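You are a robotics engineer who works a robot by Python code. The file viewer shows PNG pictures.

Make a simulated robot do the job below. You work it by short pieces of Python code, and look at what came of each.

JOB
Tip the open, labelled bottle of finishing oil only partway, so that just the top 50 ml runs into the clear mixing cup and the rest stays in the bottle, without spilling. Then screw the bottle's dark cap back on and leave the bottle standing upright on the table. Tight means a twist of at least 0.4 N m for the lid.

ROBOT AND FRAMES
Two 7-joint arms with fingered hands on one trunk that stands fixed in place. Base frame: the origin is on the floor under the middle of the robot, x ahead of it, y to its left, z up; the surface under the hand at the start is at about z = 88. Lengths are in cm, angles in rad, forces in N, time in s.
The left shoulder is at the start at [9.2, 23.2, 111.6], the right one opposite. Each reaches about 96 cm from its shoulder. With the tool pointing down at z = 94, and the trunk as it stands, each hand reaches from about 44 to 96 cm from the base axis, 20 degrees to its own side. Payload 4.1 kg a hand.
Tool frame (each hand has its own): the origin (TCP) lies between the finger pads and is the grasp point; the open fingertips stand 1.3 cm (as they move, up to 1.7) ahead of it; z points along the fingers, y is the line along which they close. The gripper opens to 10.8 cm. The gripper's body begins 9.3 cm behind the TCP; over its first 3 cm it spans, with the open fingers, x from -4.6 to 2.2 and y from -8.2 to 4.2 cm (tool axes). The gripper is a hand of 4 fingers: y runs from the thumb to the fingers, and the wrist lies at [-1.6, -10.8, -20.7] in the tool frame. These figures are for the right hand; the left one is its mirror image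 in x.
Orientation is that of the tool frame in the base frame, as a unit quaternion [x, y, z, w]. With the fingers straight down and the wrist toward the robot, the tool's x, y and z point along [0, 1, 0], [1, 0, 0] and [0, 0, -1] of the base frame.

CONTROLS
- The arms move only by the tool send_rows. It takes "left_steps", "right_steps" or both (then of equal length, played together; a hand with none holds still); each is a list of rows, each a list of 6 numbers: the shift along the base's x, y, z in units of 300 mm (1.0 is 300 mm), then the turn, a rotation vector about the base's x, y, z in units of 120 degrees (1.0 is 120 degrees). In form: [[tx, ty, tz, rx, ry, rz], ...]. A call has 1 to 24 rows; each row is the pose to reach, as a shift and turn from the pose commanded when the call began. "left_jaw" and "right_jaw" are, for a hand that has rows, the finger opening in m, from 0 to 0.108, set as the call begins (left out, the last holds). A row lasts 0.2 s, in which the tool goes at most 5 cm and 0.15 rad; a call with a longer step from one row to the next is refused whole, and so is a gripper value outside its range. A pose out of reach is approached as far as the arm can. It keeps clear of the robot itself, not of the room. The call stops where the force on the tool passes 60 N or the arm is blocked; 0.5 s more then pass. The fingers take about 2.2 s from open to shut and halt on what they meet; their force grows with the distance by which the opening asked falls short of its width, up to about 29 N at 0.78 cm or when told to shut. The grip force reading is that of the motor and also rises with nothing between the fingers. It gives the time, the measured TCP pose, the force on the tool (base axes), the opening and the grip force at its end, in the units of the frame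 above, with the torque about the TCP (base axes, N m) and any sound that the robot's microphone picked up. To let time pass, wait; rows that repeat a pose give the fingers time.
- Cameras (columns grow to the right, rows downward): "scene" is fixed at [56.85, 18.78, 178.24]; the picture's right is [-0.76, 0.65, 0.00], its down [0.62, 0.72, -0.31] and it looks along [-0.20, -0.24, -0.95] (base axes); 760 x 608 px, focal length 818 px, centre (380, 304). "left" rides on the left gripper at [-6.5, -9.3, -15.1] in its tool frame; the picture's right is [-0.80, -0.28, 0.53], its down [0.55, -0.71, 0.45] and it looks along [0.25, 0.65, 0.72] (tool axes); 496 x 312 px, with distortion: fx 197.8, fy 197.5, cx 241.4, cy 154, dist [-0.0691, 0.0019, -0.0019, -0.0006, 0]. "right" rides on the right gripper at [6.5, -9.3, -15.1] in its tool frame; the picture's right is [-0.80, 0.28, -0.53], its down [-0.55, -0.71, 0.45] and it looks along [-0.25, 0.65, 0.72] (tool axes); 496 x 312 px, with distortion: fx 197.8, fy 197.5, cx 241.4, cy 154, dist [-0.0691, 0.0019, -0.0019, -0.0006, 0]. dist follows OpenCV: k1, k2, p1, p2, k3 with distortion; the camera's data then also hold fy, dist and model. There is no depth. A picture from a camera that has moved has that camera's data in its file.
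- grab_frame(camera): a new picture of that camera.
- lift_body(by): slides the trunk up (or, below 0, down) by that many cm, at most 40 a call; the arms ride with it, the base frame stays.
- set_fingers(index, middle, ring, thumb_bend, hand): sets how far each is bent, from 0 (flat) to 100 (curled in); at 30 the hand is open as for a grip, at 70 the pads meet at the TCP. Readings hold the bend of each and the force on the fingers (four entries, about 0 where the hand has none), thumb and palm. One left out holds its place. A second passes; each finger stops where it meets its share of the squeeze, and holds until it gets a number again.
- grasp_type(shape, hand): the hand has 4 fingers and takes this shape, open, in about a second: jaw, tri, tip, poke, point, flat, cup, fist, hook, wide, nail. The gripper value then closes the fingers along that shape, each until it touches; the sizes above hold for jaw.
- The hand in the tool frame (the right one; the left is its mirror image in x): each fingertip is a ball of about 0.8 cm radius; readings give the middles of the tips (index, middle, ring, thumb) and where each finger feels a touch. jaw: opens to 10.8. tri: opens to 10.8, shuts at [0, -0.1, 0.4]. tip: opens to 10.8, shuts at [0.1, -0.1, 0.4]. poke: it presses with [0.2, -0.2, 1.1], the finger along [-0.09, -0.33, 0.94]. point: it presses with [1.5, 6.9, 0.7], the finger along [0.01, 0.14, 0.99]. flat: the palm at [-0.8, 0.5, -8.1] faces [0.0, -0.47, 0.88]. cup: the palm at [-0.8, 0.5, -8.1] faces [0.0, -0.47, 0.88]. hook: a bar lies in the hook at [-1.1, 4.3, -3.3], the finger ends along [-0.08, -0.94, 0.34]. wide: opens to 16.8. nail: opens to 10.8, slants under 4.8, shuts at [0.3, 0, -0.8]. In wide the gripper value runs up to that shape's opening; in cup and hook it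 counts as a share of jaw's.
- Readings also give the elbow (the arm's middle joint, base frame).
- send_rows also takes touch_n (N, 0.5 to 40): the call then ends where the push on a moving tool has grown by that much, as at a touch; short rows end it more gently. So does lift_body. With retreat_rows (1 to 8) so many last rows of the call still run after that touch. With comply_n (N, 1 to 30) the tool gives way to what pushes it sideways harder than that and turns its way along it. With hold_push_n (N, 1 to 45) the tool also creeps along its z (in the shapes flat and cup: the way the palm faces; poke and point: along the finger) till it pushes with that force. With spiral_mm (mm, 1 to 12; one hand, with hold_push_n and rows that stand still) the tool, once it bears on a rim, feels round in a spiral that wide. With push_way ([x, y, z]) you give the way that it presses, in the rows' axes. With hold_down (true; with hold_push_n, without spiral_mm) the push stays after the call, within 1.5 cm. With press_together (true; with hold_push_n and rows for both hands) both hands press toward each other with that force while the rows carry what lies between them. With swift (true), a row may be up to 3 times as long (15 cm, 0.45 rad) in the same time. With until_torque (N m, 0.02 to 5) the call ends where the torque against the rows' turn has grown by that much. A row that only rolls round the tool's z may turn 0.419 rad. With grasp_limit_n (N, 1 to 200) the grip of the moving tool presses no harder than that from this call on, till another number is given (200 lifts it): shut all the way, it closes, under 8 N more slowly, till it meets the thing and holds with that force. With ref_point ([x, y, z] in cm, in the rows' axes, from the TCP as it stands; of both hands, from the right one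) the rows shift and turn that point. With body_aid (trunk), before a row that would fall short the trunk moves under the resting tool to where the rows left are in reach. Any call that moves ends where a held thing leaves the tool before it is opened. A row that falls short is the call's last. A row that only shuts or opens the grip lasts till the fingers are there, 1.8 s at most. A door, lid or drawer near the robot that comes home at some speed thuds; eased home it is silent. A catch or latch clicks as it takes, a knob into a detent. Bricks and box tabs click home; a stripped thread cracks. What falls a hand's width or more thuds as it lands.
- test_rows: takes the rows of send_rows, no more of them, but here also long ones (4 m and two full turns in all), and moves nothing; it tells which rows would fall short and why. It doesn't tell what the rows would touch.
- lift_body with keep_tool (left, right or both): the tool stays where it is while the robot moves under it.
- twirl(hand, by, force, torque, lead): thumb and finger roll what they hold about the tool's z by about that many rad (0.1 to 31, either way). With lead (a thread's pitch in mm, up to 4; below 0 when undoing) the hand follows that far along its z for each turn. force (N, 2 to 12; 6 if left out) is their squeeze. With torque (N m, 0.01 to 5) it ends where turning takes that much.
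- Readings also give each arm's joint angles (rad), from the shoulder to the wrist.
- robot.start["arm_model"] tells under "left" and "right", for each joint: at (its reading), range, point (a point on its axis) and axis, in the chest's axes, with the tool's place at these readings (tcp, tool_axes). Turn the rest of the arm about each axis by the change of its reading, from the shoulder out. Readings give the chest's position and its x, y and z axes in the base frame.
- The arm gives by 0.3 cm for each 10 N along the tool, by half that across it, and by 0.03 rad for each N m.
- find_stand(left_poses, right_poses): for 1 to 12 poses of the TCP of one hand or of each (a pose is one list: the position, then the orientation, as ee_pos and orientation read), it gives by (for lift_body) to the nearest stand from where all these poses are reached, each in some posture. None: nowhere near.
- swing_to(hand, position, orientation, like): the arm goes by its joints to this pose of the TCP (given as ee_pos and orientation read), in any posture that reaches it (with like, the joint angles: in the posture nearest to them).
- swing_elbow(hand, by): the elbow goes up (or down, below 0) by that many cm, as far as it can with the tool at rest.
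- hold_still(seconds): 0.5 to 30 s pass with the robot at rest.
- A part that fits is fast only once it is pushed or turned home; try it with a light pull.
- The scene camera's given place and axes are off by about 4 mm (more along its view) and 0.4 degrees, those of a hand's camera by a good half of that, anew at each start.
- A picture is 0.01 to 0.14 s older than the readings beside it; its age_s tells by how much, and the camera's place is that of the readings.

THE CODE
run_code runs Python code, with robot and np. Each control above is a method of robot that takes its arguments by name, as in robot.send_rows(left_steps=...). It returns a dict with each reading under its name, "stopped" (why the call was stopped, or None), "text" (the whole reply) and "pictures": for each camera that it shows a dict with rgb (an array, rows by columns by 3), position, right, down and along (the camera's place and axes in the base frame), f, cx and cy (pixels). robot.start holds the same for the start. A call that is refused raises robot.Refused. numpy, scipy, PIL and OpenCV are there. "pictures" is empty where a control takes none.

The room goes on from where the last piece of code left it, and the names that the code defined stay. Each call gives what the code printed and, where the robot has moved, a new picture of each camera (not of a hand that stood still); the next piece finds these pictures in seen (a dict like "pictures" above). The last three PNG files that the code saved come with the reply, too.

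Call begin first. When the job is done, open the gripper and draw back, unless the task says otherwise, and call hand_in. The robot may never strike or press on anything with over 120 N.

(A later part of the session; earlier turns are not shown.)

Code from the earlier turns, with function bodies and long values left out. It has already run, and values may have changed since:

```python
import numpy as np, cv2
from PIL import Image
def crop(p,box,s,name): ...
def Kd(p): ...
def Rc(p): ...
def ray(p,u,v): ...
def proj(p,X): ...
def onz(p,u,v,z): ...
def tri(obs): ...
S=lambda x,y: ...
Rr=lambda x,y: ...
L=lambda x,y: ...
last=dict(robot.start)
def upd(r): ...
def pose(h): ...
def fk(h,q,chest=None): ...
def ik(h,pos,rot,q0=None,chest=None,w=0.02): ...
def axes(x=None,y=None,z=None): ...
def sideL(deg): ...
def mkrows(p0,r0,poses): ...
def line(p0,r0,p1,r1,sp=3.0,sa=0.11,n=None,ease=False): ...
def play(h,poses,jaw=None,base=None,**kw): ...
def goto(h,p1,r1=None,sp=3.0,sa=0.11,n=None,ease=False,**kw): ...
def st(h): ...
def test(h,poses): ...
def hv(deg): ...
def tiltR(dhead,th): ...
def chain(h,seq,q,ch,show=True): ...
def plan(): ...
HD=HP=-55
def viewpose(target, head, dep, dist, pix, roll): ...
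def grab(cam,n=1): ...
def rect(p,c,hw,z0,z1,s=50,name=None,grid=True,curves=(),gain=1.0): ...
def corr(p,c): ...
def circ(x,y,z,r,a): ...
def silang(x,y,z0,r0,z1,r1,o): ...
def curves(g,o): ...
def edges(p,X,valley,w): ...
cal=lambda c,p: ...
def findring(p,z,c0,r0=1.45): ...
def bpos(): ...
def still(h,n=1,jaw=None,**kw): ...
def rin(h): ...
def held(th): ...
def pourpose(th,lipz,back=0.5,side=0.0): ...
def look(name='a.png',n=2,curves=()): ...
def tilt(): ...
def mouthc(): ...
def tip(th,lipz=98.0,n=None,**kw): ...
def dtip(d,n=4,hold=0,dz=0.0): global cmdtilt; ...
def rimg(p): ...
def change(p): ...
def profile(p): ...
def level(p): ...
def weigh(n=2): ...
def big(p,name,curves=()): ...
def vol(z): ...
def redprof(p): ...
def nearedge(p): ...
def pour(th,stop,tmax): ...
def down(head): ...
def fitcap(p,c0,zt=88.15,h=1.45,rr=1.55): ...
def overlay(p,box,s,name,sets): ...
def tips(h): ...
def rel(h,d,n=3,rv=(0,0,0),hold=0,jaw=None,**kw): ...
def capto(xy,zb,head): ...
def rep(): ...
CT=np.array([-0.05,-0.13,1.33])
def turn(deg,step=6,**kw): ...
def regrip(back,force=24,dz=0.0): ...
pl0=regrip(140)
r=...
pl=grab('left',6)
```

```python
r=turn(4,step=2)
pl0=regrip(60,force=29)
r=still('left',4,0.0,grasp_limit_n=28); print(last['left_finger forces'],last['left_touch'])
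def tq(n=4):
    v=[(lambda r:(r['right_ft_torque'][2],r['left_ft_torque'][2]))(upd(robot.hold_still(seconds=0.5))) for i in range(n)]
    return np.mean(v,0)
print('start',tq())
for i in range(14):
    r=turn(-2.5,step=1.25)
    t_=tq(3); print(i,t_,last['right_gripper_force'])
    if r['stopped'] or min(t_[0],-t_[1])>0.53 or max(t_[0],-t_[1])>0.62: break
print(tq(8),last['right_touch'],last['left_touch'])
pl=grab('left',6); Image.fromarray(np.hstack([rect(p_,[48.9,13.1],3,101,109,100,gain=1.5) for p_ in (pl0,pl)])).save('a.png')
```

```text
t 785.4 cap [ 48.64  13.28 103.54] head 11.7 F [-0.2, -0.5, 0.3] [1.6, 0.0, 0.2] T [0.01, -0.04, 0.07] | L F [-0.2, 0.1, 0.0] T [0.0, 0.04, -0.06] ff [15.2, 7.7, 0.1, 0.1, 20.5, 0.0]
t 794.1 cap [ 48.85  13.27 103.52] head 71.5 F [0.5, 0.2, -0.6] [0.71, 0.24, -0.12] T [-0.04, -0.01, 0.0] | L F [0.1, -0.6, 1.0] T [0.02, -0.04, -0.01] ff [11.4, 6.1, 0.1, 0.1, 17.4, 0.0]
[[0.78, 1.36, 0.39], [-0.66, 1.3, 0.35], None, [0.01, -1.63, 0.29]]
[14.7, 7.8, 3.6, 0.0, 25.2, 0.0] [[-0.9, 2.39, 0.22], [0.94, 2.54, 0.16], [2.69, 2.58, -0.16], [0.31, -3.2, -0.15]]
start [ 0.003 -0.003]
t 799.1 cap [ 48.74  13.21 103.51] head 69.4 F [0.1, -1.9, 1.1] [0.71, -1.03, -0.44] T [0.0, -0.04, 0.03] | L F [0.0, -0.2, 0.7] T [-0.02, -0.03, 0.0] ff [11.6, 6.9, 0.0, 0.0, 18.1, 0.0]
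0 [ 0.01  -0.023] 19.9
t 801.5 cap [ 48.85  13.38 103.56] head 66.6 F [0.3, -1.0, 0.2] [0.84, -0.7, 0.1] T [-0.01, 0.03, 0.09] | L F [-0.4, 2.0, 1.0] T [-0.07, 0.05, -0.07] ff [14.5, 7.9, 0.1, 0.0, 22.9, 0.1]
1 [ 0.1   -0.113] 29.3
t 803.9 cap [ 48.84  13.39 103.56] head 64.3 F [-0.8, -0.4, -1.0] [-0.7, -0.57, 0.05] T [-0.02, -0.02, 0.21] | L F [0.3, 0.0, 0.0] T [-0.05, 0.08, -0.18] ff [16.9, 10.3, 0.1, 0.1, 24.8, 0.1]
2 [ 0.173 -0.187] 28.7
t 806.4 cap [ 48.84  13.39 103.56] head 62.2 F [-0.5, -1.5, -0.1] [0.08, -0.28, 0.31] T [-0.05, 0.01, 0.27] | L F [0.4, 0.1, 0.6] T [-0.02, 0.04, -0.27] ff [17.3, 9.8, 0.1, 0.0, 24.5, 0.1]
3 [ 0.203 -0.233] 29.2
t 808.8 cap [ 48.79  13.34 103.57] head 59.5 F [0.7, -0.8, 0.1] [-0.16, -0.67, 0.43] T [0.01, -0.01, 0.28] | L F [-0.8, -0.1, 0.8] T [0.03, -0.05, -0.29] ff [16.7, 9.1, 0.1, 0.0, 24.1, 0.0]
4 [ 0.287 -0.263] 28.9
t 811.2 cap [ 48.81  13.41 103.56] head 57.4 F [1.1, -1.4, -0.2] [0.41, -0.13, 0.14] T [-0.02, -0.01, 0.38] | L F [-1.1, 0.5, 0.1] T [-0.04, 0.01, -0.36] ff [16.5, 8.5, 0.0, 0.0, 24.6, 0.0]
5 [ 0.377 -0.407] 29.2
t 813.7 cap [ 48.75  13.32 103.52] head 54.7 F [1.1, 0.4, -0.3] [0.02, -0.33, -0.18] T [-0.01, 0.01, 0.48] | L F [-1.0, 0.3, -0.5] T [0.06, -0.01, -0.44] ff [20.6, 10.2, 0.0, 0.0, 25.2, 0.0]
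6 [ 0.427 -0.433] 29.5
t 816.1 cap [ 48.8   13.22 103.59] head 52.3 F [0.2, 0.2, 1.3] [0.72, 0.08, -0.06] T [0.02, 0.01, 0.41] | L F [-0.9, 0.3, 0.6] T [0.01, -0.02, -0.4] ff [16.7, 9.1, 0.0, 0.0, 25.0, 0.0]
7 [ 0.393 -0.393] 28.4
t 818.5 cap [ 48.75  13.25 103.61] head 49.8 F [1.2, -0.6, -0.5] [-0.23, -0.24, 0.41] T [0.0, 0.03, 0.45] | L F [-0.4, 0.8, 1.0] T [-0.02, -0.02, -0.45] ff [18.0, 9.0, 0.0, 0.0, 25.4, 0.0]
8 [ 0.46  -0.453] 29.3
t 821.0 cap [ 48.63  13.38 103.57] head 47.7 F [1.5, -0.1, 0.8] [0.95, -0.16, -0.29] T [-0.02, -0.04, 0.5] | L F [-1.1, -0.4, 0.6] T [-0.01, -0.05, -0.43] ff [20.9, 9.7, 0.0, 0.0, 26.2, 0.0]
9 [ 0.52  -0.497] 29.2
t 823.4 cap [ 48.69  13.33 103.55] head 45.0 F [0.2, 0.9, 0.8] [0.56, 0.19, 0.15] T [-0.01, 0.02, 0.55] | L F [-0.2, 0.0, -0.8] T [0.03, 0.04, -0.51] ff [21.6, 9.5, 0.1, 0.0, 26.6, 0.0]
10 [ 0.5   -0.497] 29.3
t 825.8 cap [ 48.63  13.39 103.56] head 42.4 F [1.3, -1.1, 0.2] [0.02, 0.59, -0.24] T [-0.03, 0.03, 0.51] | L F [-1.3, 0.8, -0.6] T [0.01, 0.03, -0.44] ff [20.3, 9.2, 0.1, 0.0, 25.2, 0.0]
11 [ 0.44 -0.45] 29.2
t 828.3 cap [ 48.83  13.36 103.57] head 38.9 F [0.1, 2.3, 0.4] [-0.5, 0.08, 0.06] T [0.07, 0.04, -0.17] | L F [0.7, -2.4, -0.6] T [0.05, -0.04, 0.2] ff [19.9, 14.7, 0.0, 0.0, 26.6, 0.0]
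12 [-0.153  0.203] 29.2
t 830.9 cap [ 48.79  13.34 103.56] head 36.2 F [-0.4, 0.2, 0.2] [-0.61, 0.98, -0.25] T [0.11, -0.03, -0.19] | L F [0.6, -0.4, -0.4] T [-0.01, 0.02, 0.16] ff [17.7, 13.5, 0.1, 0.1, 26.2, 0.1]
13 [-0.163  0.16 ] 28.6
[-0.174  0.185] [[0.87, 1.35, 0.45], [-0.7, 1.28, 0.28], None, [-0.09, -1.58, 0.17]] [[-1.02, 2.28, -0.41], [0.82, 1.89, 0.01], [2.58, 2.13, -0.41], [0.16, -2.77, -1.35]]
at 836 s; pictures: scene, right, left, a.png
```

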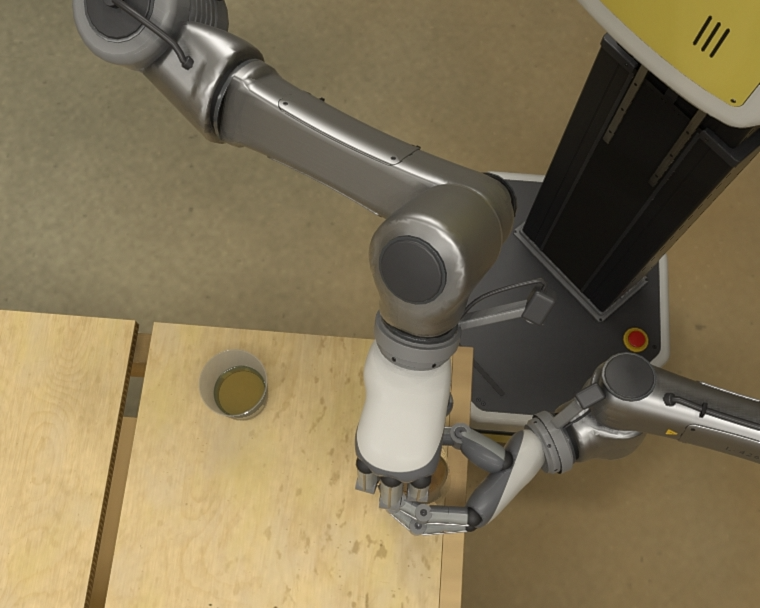

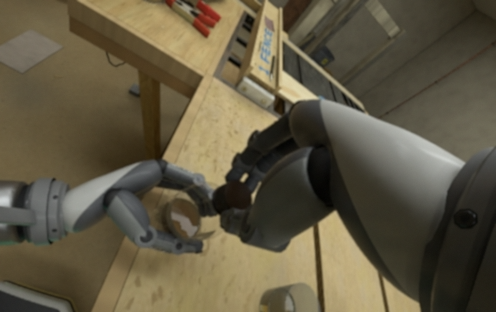

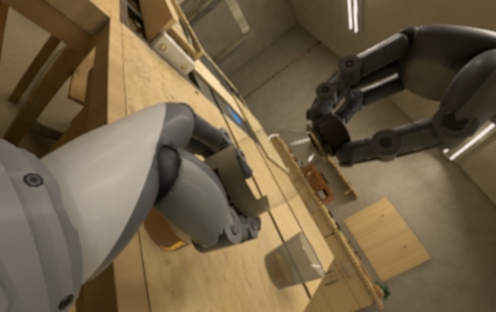

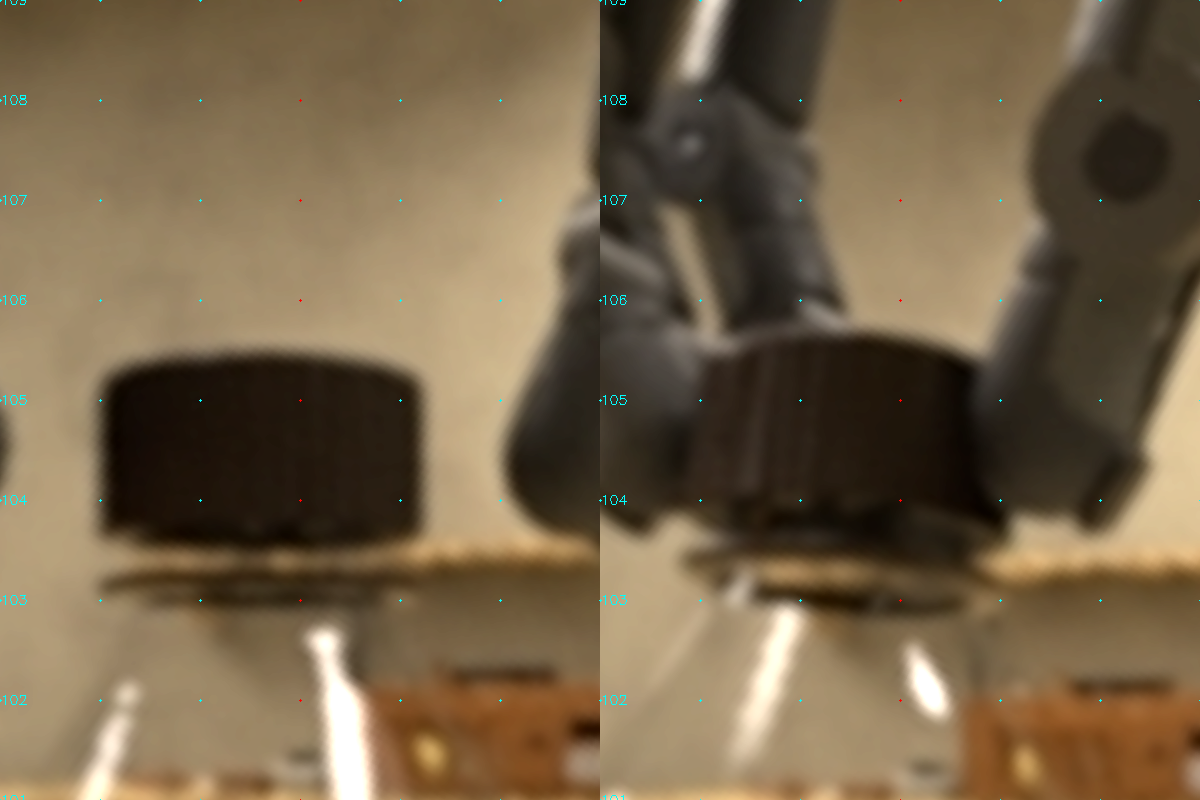

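```python
print([k for k in last if 'sound' in k or 'hear' in k]); st('left')
plA=grab('left',4); scA=grab('scene',3)
r=still('left',3,0.0,grasp_limit_n=8)
r=still('left',4,0.075); rep()
r=still('left',4,0.108); r=upd(robot.hold_still(seconds=3)); rep(); print(last['right_touch'],last['left_finger forces'],last['left_mean force'])
pl=grab('left',6); p=grab('right',6)
Image.fromarray(np.hstack([rect(p_,[48.8,13.3],6,86,108,40,gain=1.4) for p_ in (plA,pl)])).save('a.png')
crop(p,(120,130,300,290),5.5,'b.png')
crop(grab('scene',4),(330,380,520,560),5,'c.png')
```

```text
[]
left {'ee_pos': [49.47, 12.64, 95.31], 'orientation': [0.324, 0.627, -0.329, 0.628], 'wrist_force': [0.6, -1.4, -0.6], 'ft_torque': [-0.04, 0.01, 0.18], 'opening': 3.8, 'gripper_force': 28.5, 'shape': 'jaw', 'bend': [58.0, 59.0, 58.0, 53.0], 'finger forces': [14.6, 5.9, 3.3, 0.0, 24.6, 0.0], 'fingertips': [[-0.92, 2.3, 0.45], [0.87, 2.43, 0.24], [2.57, 2.68, -0.09], [0.19, -2.65, 0.02]], 'joint angles': [0.047, 0.778, -0.962, 2.059, 1.855, 0.738, 0.236], 'elbow': [10.59, 48.96, 108.18], 'mean force': [0.02, -0.82, 0.35], 'touch': [[-1.02, 2.28, -0.41], [0.82, 1.89, 0.01], [2.58, 2.13, -0.41], [0.16, -2.77, -1.35]]} t 836.5
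t 839.7 cap [ 48.78  13.35 103.56] head 36.5 F [-0.7, 0.5, 0.6] [-0.25, 0.48, 0.21] T [0.05, -0.02, 0.0] | L F [0.0, -0.3, -0.7] T [-0.01, -0.02, -0.04] ff [14.3, 9.1, 0.0, 0.0, 18.7, 0.0]
t 844.5 cap [ 48.78  13.35 103.56] head 36.5 F [-0.8, -0.1, -0.2] [-0.18, 0.43, 0.42] T [0.07, -0.01, 0.01] | L F [-0.1, 0.4, -0.1] T [0.02, 0.0, 0.01] ff [12.5, 8.7, 0.1, 0.1, 17.7, 0.0]
[[0.64, 1.3, 0.36], [-0.79, 1.31, 0.25], None, [-0.1, -1.63, 0.24]] [0.1, 0.0, 0.0, 0.1, 0.0, 0.2] [0.03, 0.01, 0.11]
at 845 s; pictures: scene, left, a.png, b.png, c.png
```

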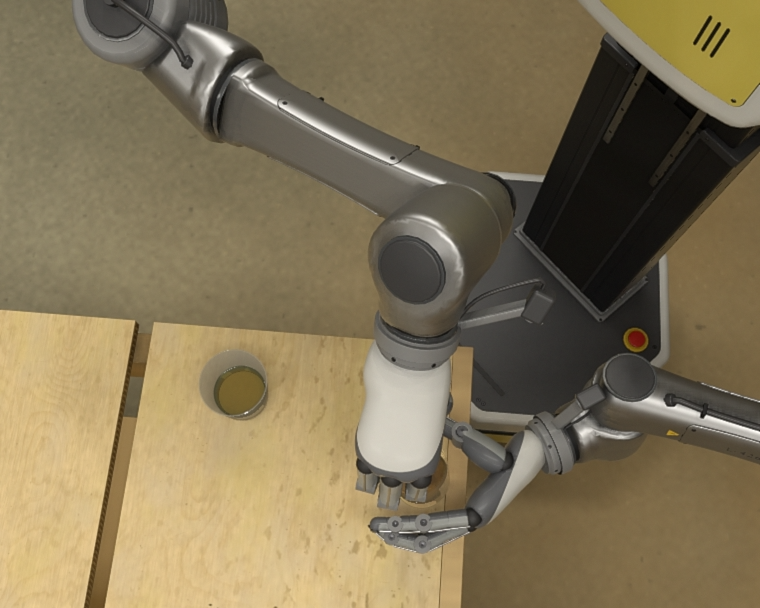

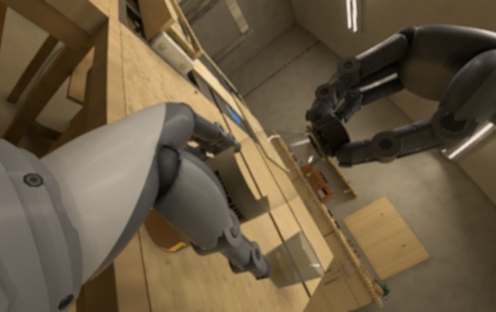

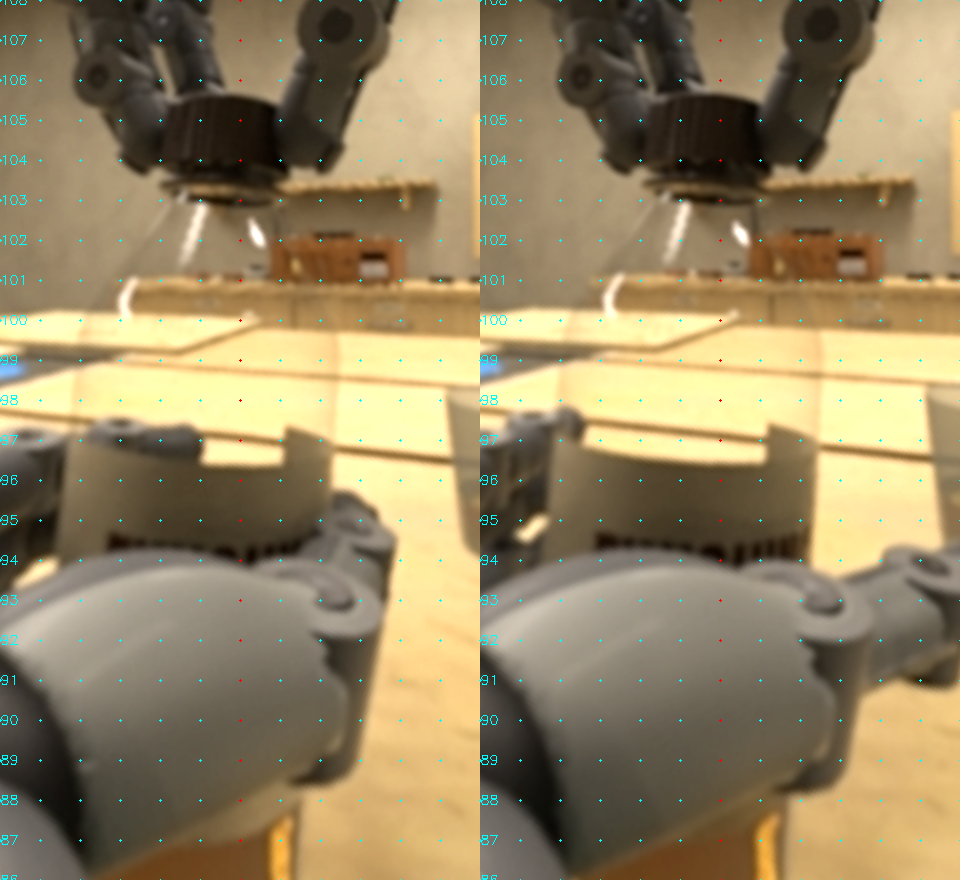

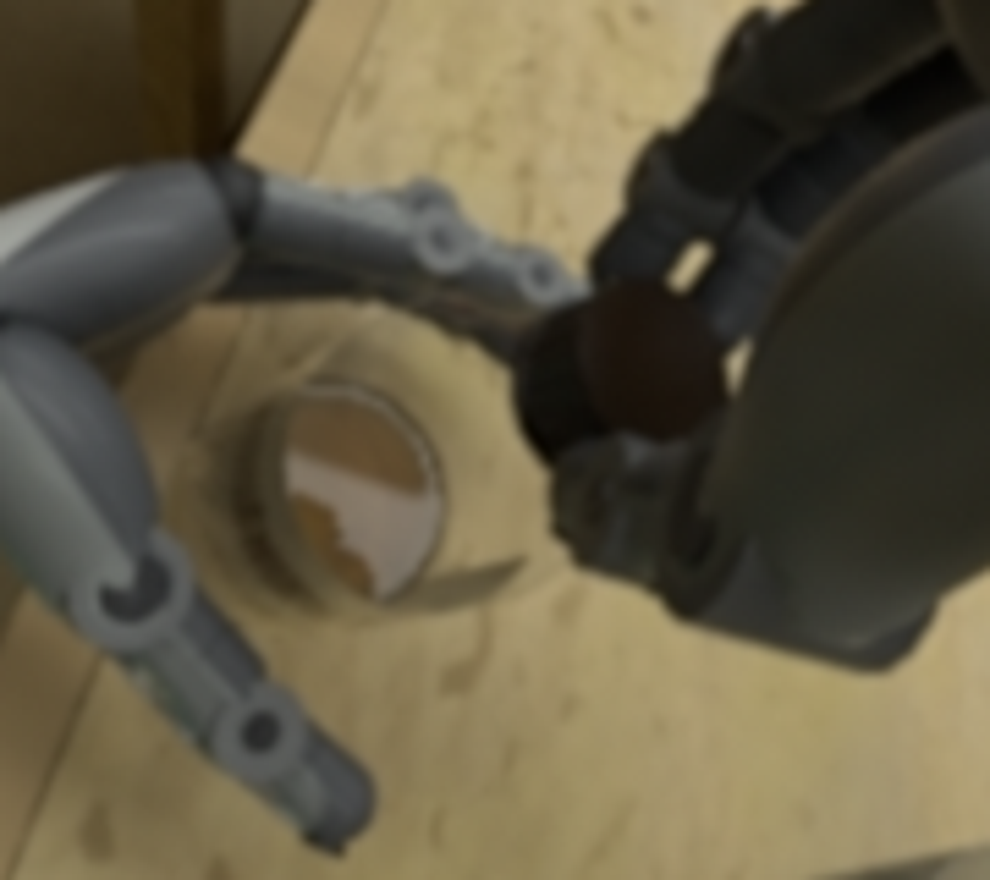

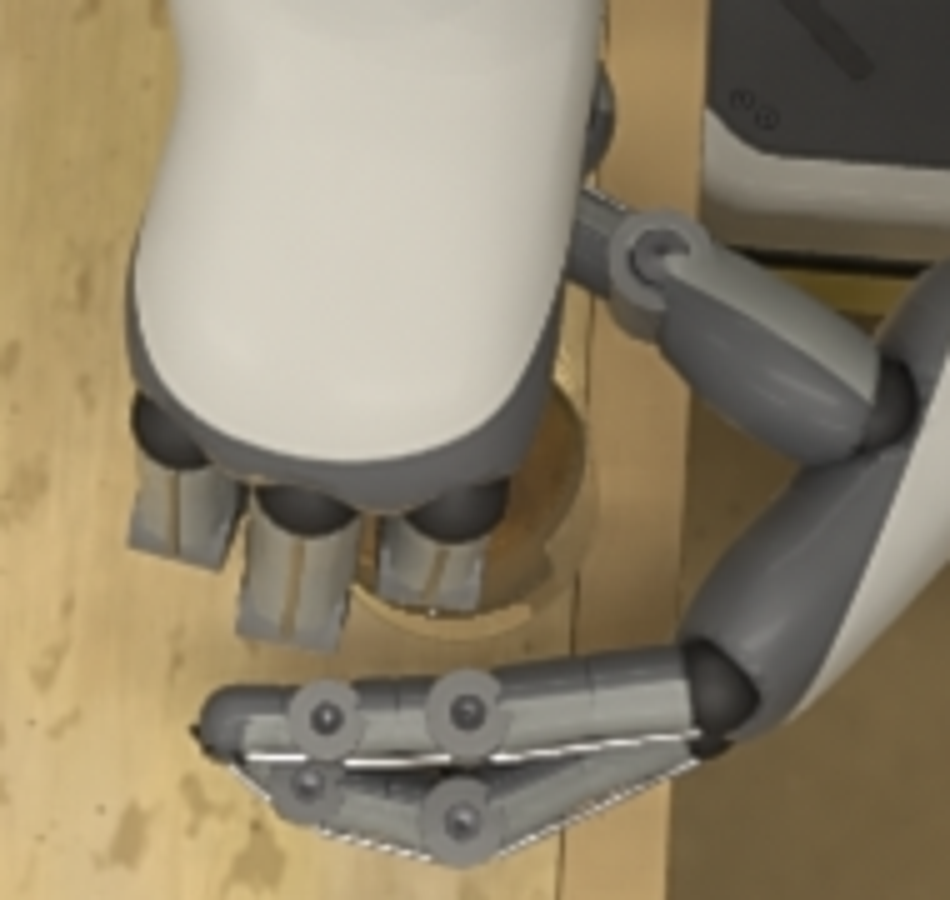

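```python
r=rel('right',[0,0,0.8],4)
a=np.cos(np.radians(9.3))*np.array([0,0,1])-np.sin(np.radians(9.3))*hv(128)
ax=np.cross(a,[0,0,1]); ax=ax/np.linalg.norm(ax)*np.radians(9.3)
p,r_=pose('right')
r=upd(robot.send_rows(right_steps=[[0,0,0,*(ax*t/np.radians(120))] for t in (1-np.cos(np.pi*np.arange(1,13)/12))/2],ref_point=list(r_.apply([0,-0.1,0.4]))))
r=upd(robot.hold_still(seconds=4)); rep()
pl=grab('left',6); p=grab('right',6); q=cal('right',p)
pc=pose('right')[0]+pose('right')[1].apply([-0.05,-0.13,0.4]); print(pc)
cv=[circ(pc[0],pc[1],pc[2]-dz,rr,np.linspace(0,6.28,40)) for dz,rr in ((16.4,3.0),(12.4,2.9),(5.3,3.05))]
rect(pl,pc[:2],6,86,108,40,'a.png',gain=1.4,curves=[c+[0.1,0.1,0] for c in cv])
overlay(p,(120,130,300,290),5.5,'b.png',[(proj(q,c),(0,255,0)) for c in cv])
sc=grab('scene',4); overlay(sc,(330,380,520,560),5,'c.png',[(proj(cal('scene',sc),c),(0,255,0)) for c in cv])
```

```text
t 852.7 cap [ 48.73  13.18 104.39] head 36.9 F [-0.2, -0.3, -1.2] [0.01, -0.05, -1.34] T [0.03, 0.01, -0.05] | L F [0.2, -0.8, -0.4] T [0.02, -0.01, -0.01] ff [10.6, 7.8, 0.0, 0.0, 17.0, 0.0]
[ 48.616  13.272 105.308]
at 853 s; pictures: scene, right, a.png, b.png, c.png
```

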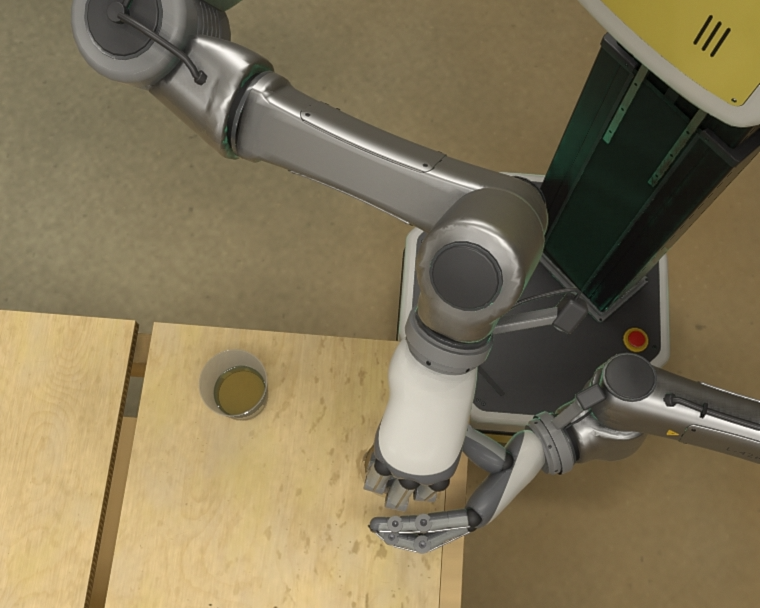

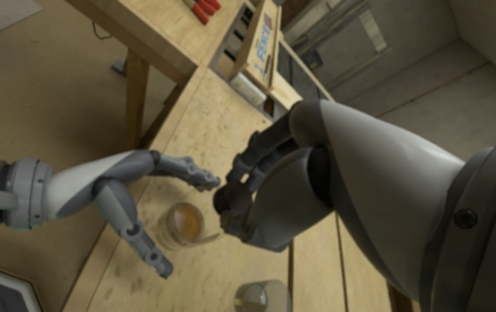

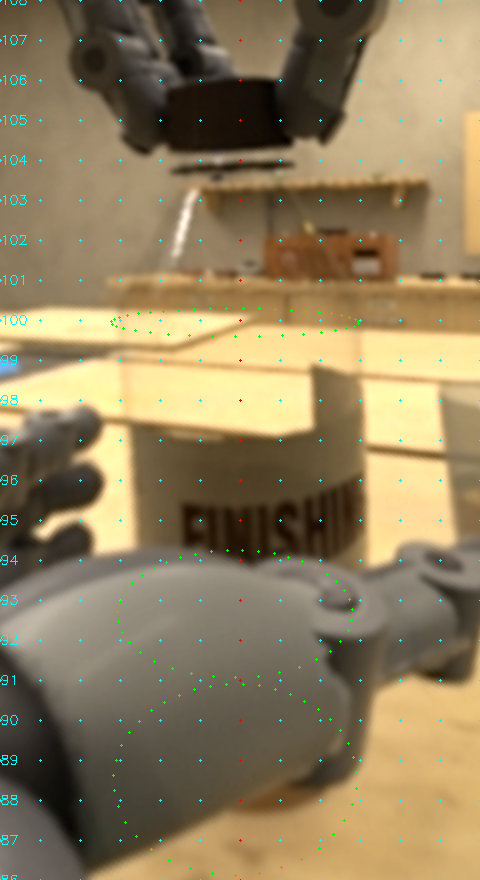

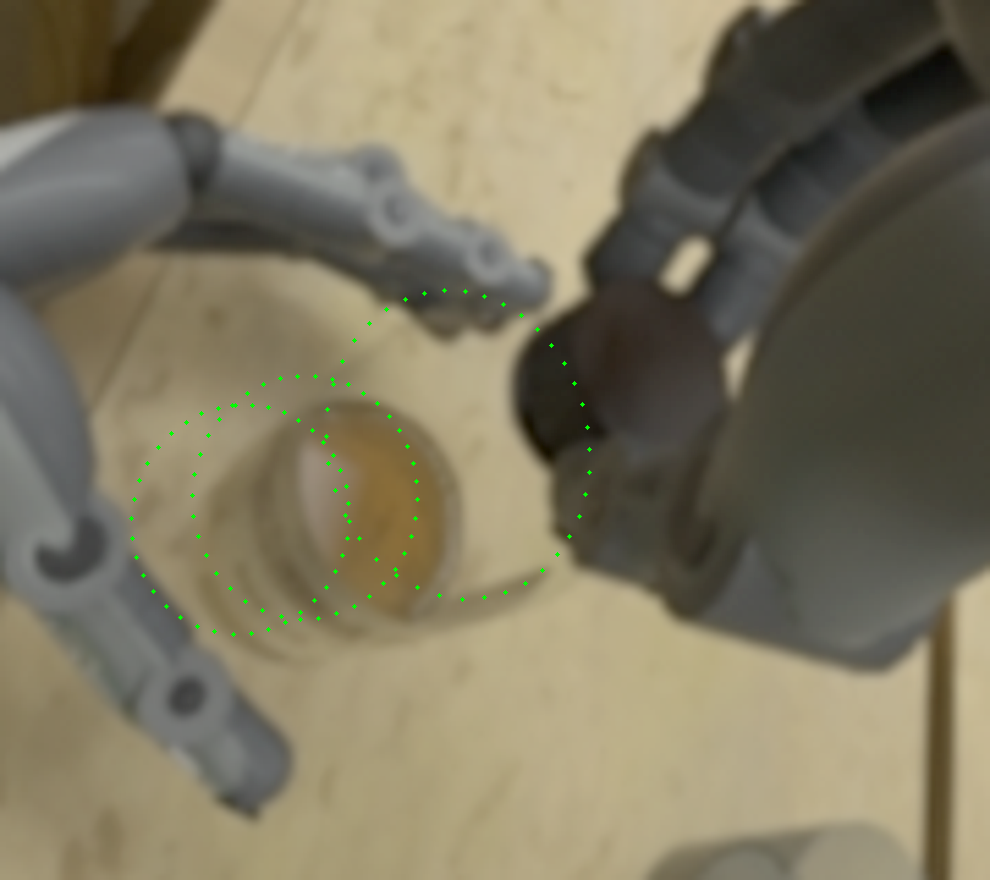

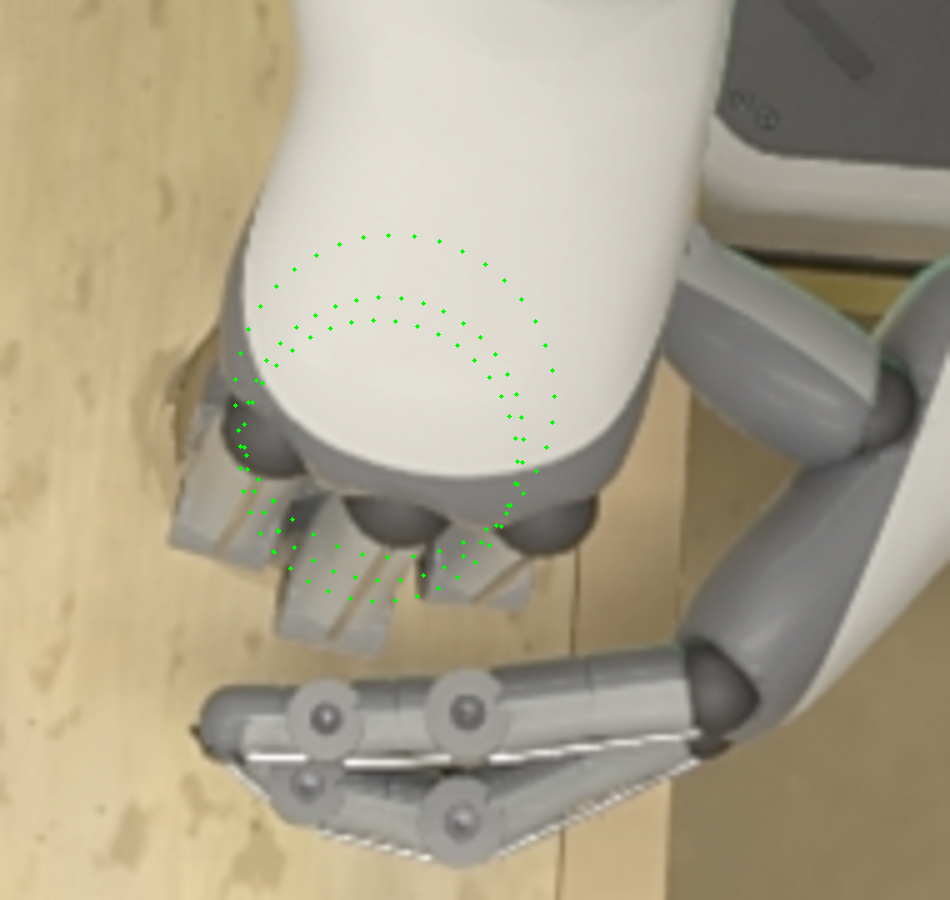

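```python
def swing(deg,head):
    # move the base toward heading head by a tilt of deg
    ax=np.cross([0,0,-1],hv(head))*np.radians(deg); p,r_=pose('right')
    return upd(robot.send_rows(right_steps=[[0,0,0,*(ax*t/np.radians(120))] for t in (1-np.cos(np.pi*np.arange(1,11)/10))/2],ref_point=list(r_.apply([0,-0.1,0.4]))))
def leancheck():
    pl=grab('left',6); p=grab('right',6); q=cal('right',p)
    pc=pose('right')[0]+pose('right')[1].apply([-0.05,-0.13,0.4]); print(pc)
    cv=[circ(pc[0],pc[1],pc[2]-dz,rr,np.linspace(0,6.28,40)) for dz,rr in ((16.4,3.0),(12.4,2.9),(5.3,3.05))]
    rect(pl,pc[:2],6,86,108,40,'a.png',gain=1.4,curves=[c+[0.1,0.1,0] for c in cv])
    overlay(p,(120,130,300,290),5.5,'b.png',[(proj(q,c),(0,255,0)) for c in cv])
swing(5.3,122); r=upd(robot.hold_still(seconds=3)); rep(); leancheck()
```

```text
t 858.2 cap [ 48.74  13.32 104.32] head 36.7 F [0.2, -0.8, -1.1] [-0.03, 0.07, -1.5] T [-0.01, -0.01, 0.02] | L F [0.6, -0.6, 1.1] T [-0.03, 0.03, 0.0] ff [10.8, 7.6, 0.1, 0.0, 16.6, 0.1]
[ 48.667  13.351 105.249]
at 858 s; pictures: scene, right, a.png, b.png
```

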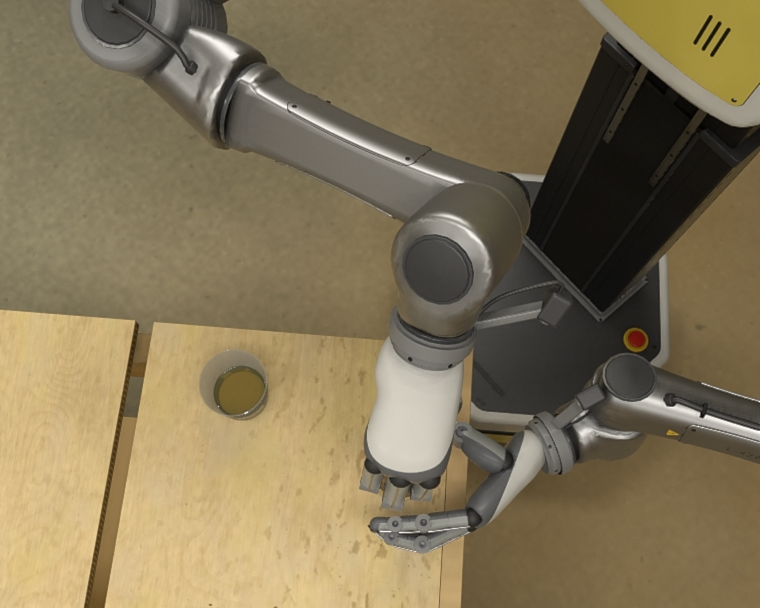

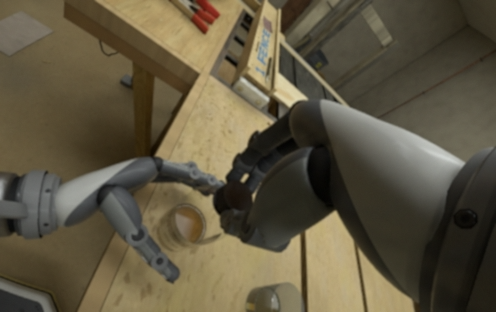

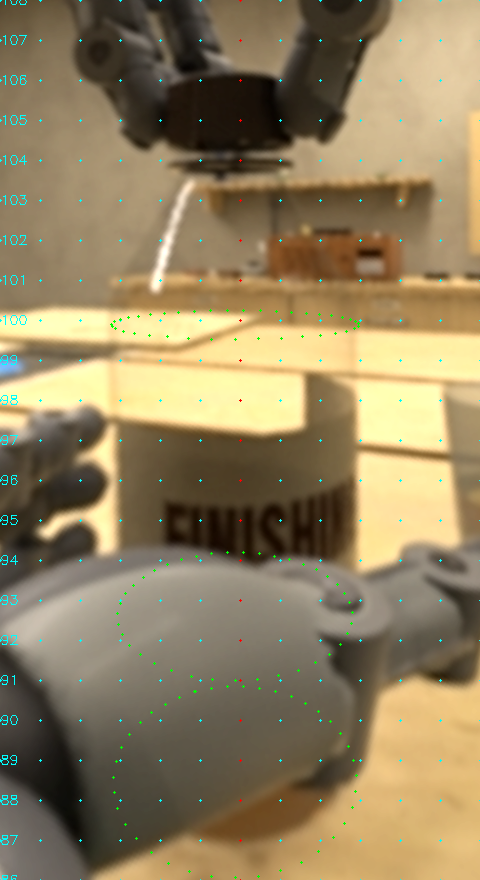

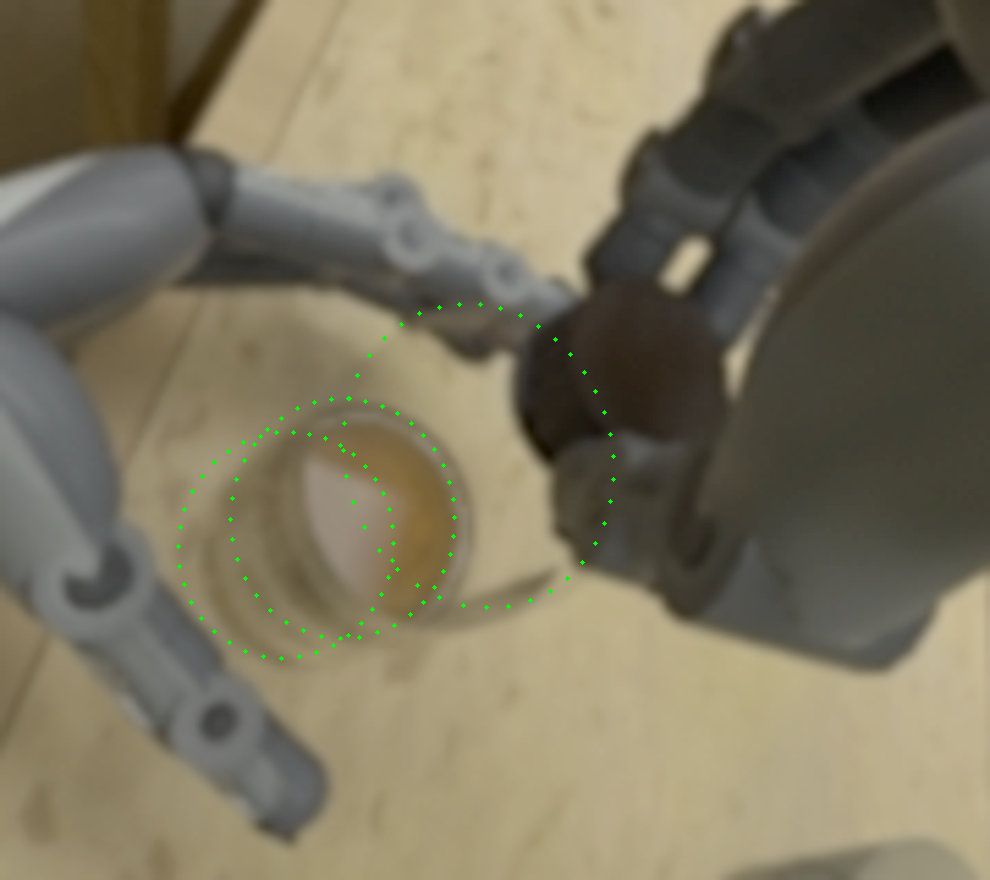

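```python
swing(1.5,130)
r=rel('right',[0,0,-1.4],14,touch_n=2.5); r=upd(robot.hold_still(seconds=2)); rep()
r=still('right',3,0.0,grasp_limit_n=4); r=still('right',3,0.05); r=upd(robot.hold_still(seconds=2)); rep()
leancheck()
```

```text
STOPPED stopped in row 12 (right hand): the force on the tool changed by as much as was asked; the commanded pose now lies on the row's line, as far along as the tool got
t 865.7 cap [ 48.76  13.28 103.59] head 36.7 F [0.2, -0.3, 0.0] [0.15, -0.25, -0.08] T [0.02, 0.0, 0.03] | L F [0.6, 0.3, -0.3] T [0.0, 0.03, 0.01] ff [16.8, 12.0, 0.1, 0.0, 25.2, 0.0]
t 870.7 cap [ 48.76  13.28 103.59] head 36.7 F [0.2, -0.1, -0.1] [0.04, -0.04, 0.06] T [0.02, 0.01, -0.02] | L F [0.1, -0.3, 1.2] T [0.01, -0.03, 0.0] ff [0.1, 0.0, 0.0, 0.0, 0.0, 0.0]
[ 48.7    13.289 104.517]
at 871 s; pictures: scene, right, a.png, b.png
```

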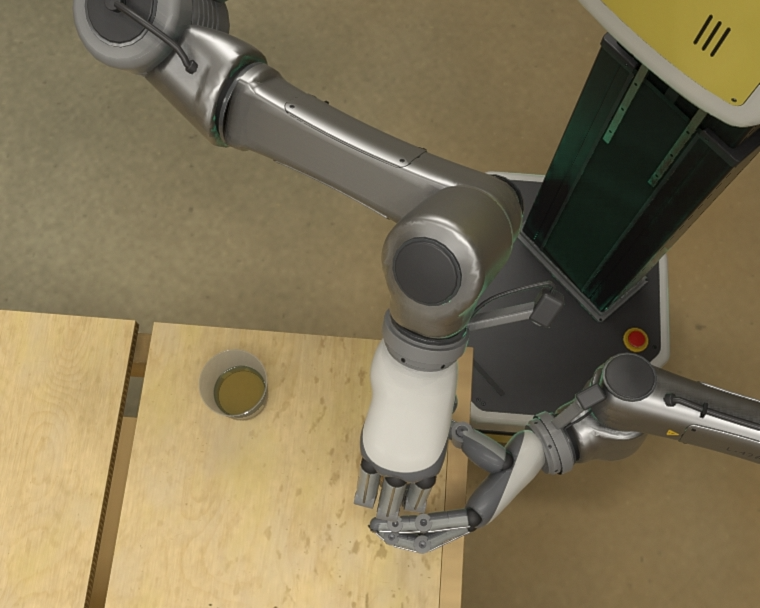

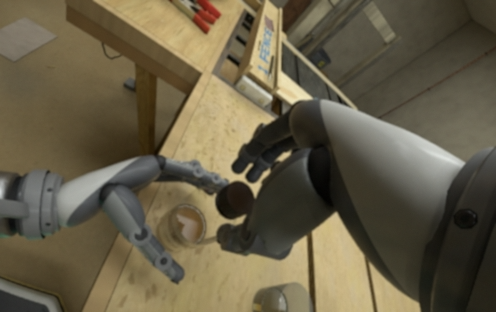

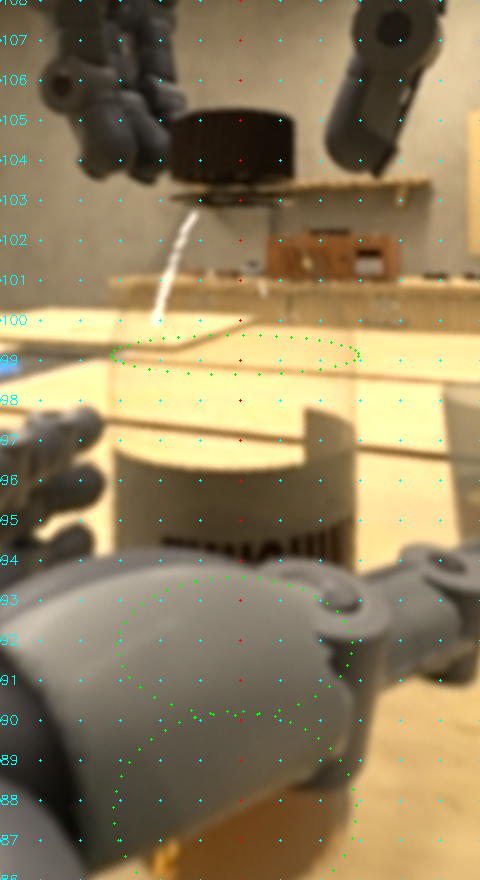

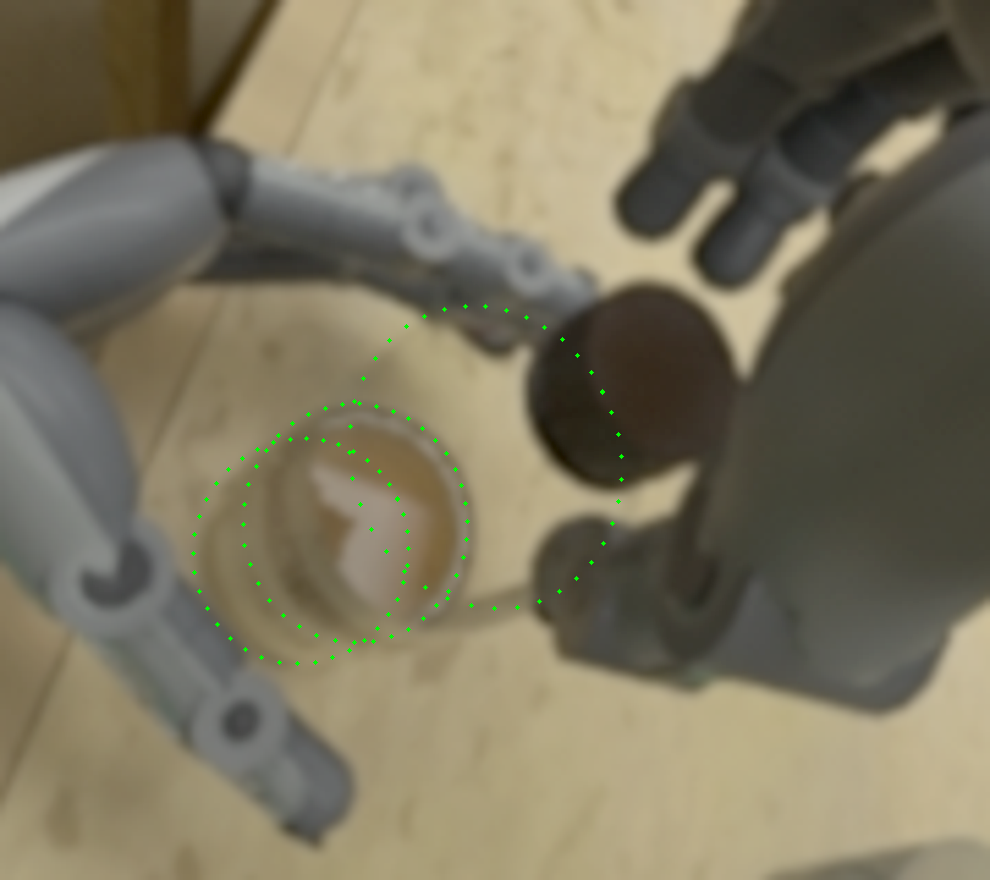

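```python
r=rel('right',[0,0,4],5)
r=goto('right',*capto([48.8,13.25],108,80),sp=1,sa=0.1); r=still('right',2)
p=grab('right',6); cc=fitcap(cal('right',p),[48.8,13.25],zt=103.6,h=1.55,rr=1.57); print(cc)
BC=(cc+[48.8,13.25])/2+[0.03,0.03]
r=goto('left',np.r_[BC,95.0]-hv(HD)*0.05+hv(HD+90)*0.1,sideL(HD),sp=0.4); r=still('left',2,0.075)
r=still('left',6,0.0,grasp_limit_n=5); print(last['left_fingertips'],last['left_touch'])
r=still('left',6,0.0,grasp_limit_n=27); print(last['left_fingertips'],last['left_touch'],last['left_finger forces'],last['left_mean force'])
p=grab('right',6); cc=fitcap(cal('right',p),cc,zt=103.6,h=1.55,rr=1.57); print(cc,pose('left')[1].inv().apply(np.r_[cc,95]-pose('left')[0]))
crop(p,(120,130,300,290),5.5,'b.png')
```

```text
[48.678 13.03 ]
[[-0.9, 3.38, 0.41], [1.04, 3.38, 0.43], [2.78, 3.54, -0.11], [0.36, -3.84, 0.4]] [[-0.88, 2.8, 0.38], [0.97, 2.79, 0.5], [2.77, 2.76, -0.01], [0.37, -3.18, 0.31]]
[[-0.75, 3.27, 0.45], [0.88, 3.32, 0.42], [2.81, 3.38, -0.01], [0.37, -3.73, 0.27]] [[-0.78, 2.8, 0.34], [0.86, 2.75, 0.43], [2.75, 2.81, 0.1], [0.45, -3.18, 0.28]] [15.3, 8.7, 3.5, 0.0, 27.3, 0.0] [0.23, 0.12, 0.06]
[48.569 12.974] [ 0.021 -0.558  0.082]
at 881 s; pictures: scene, right, left, b.png
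```

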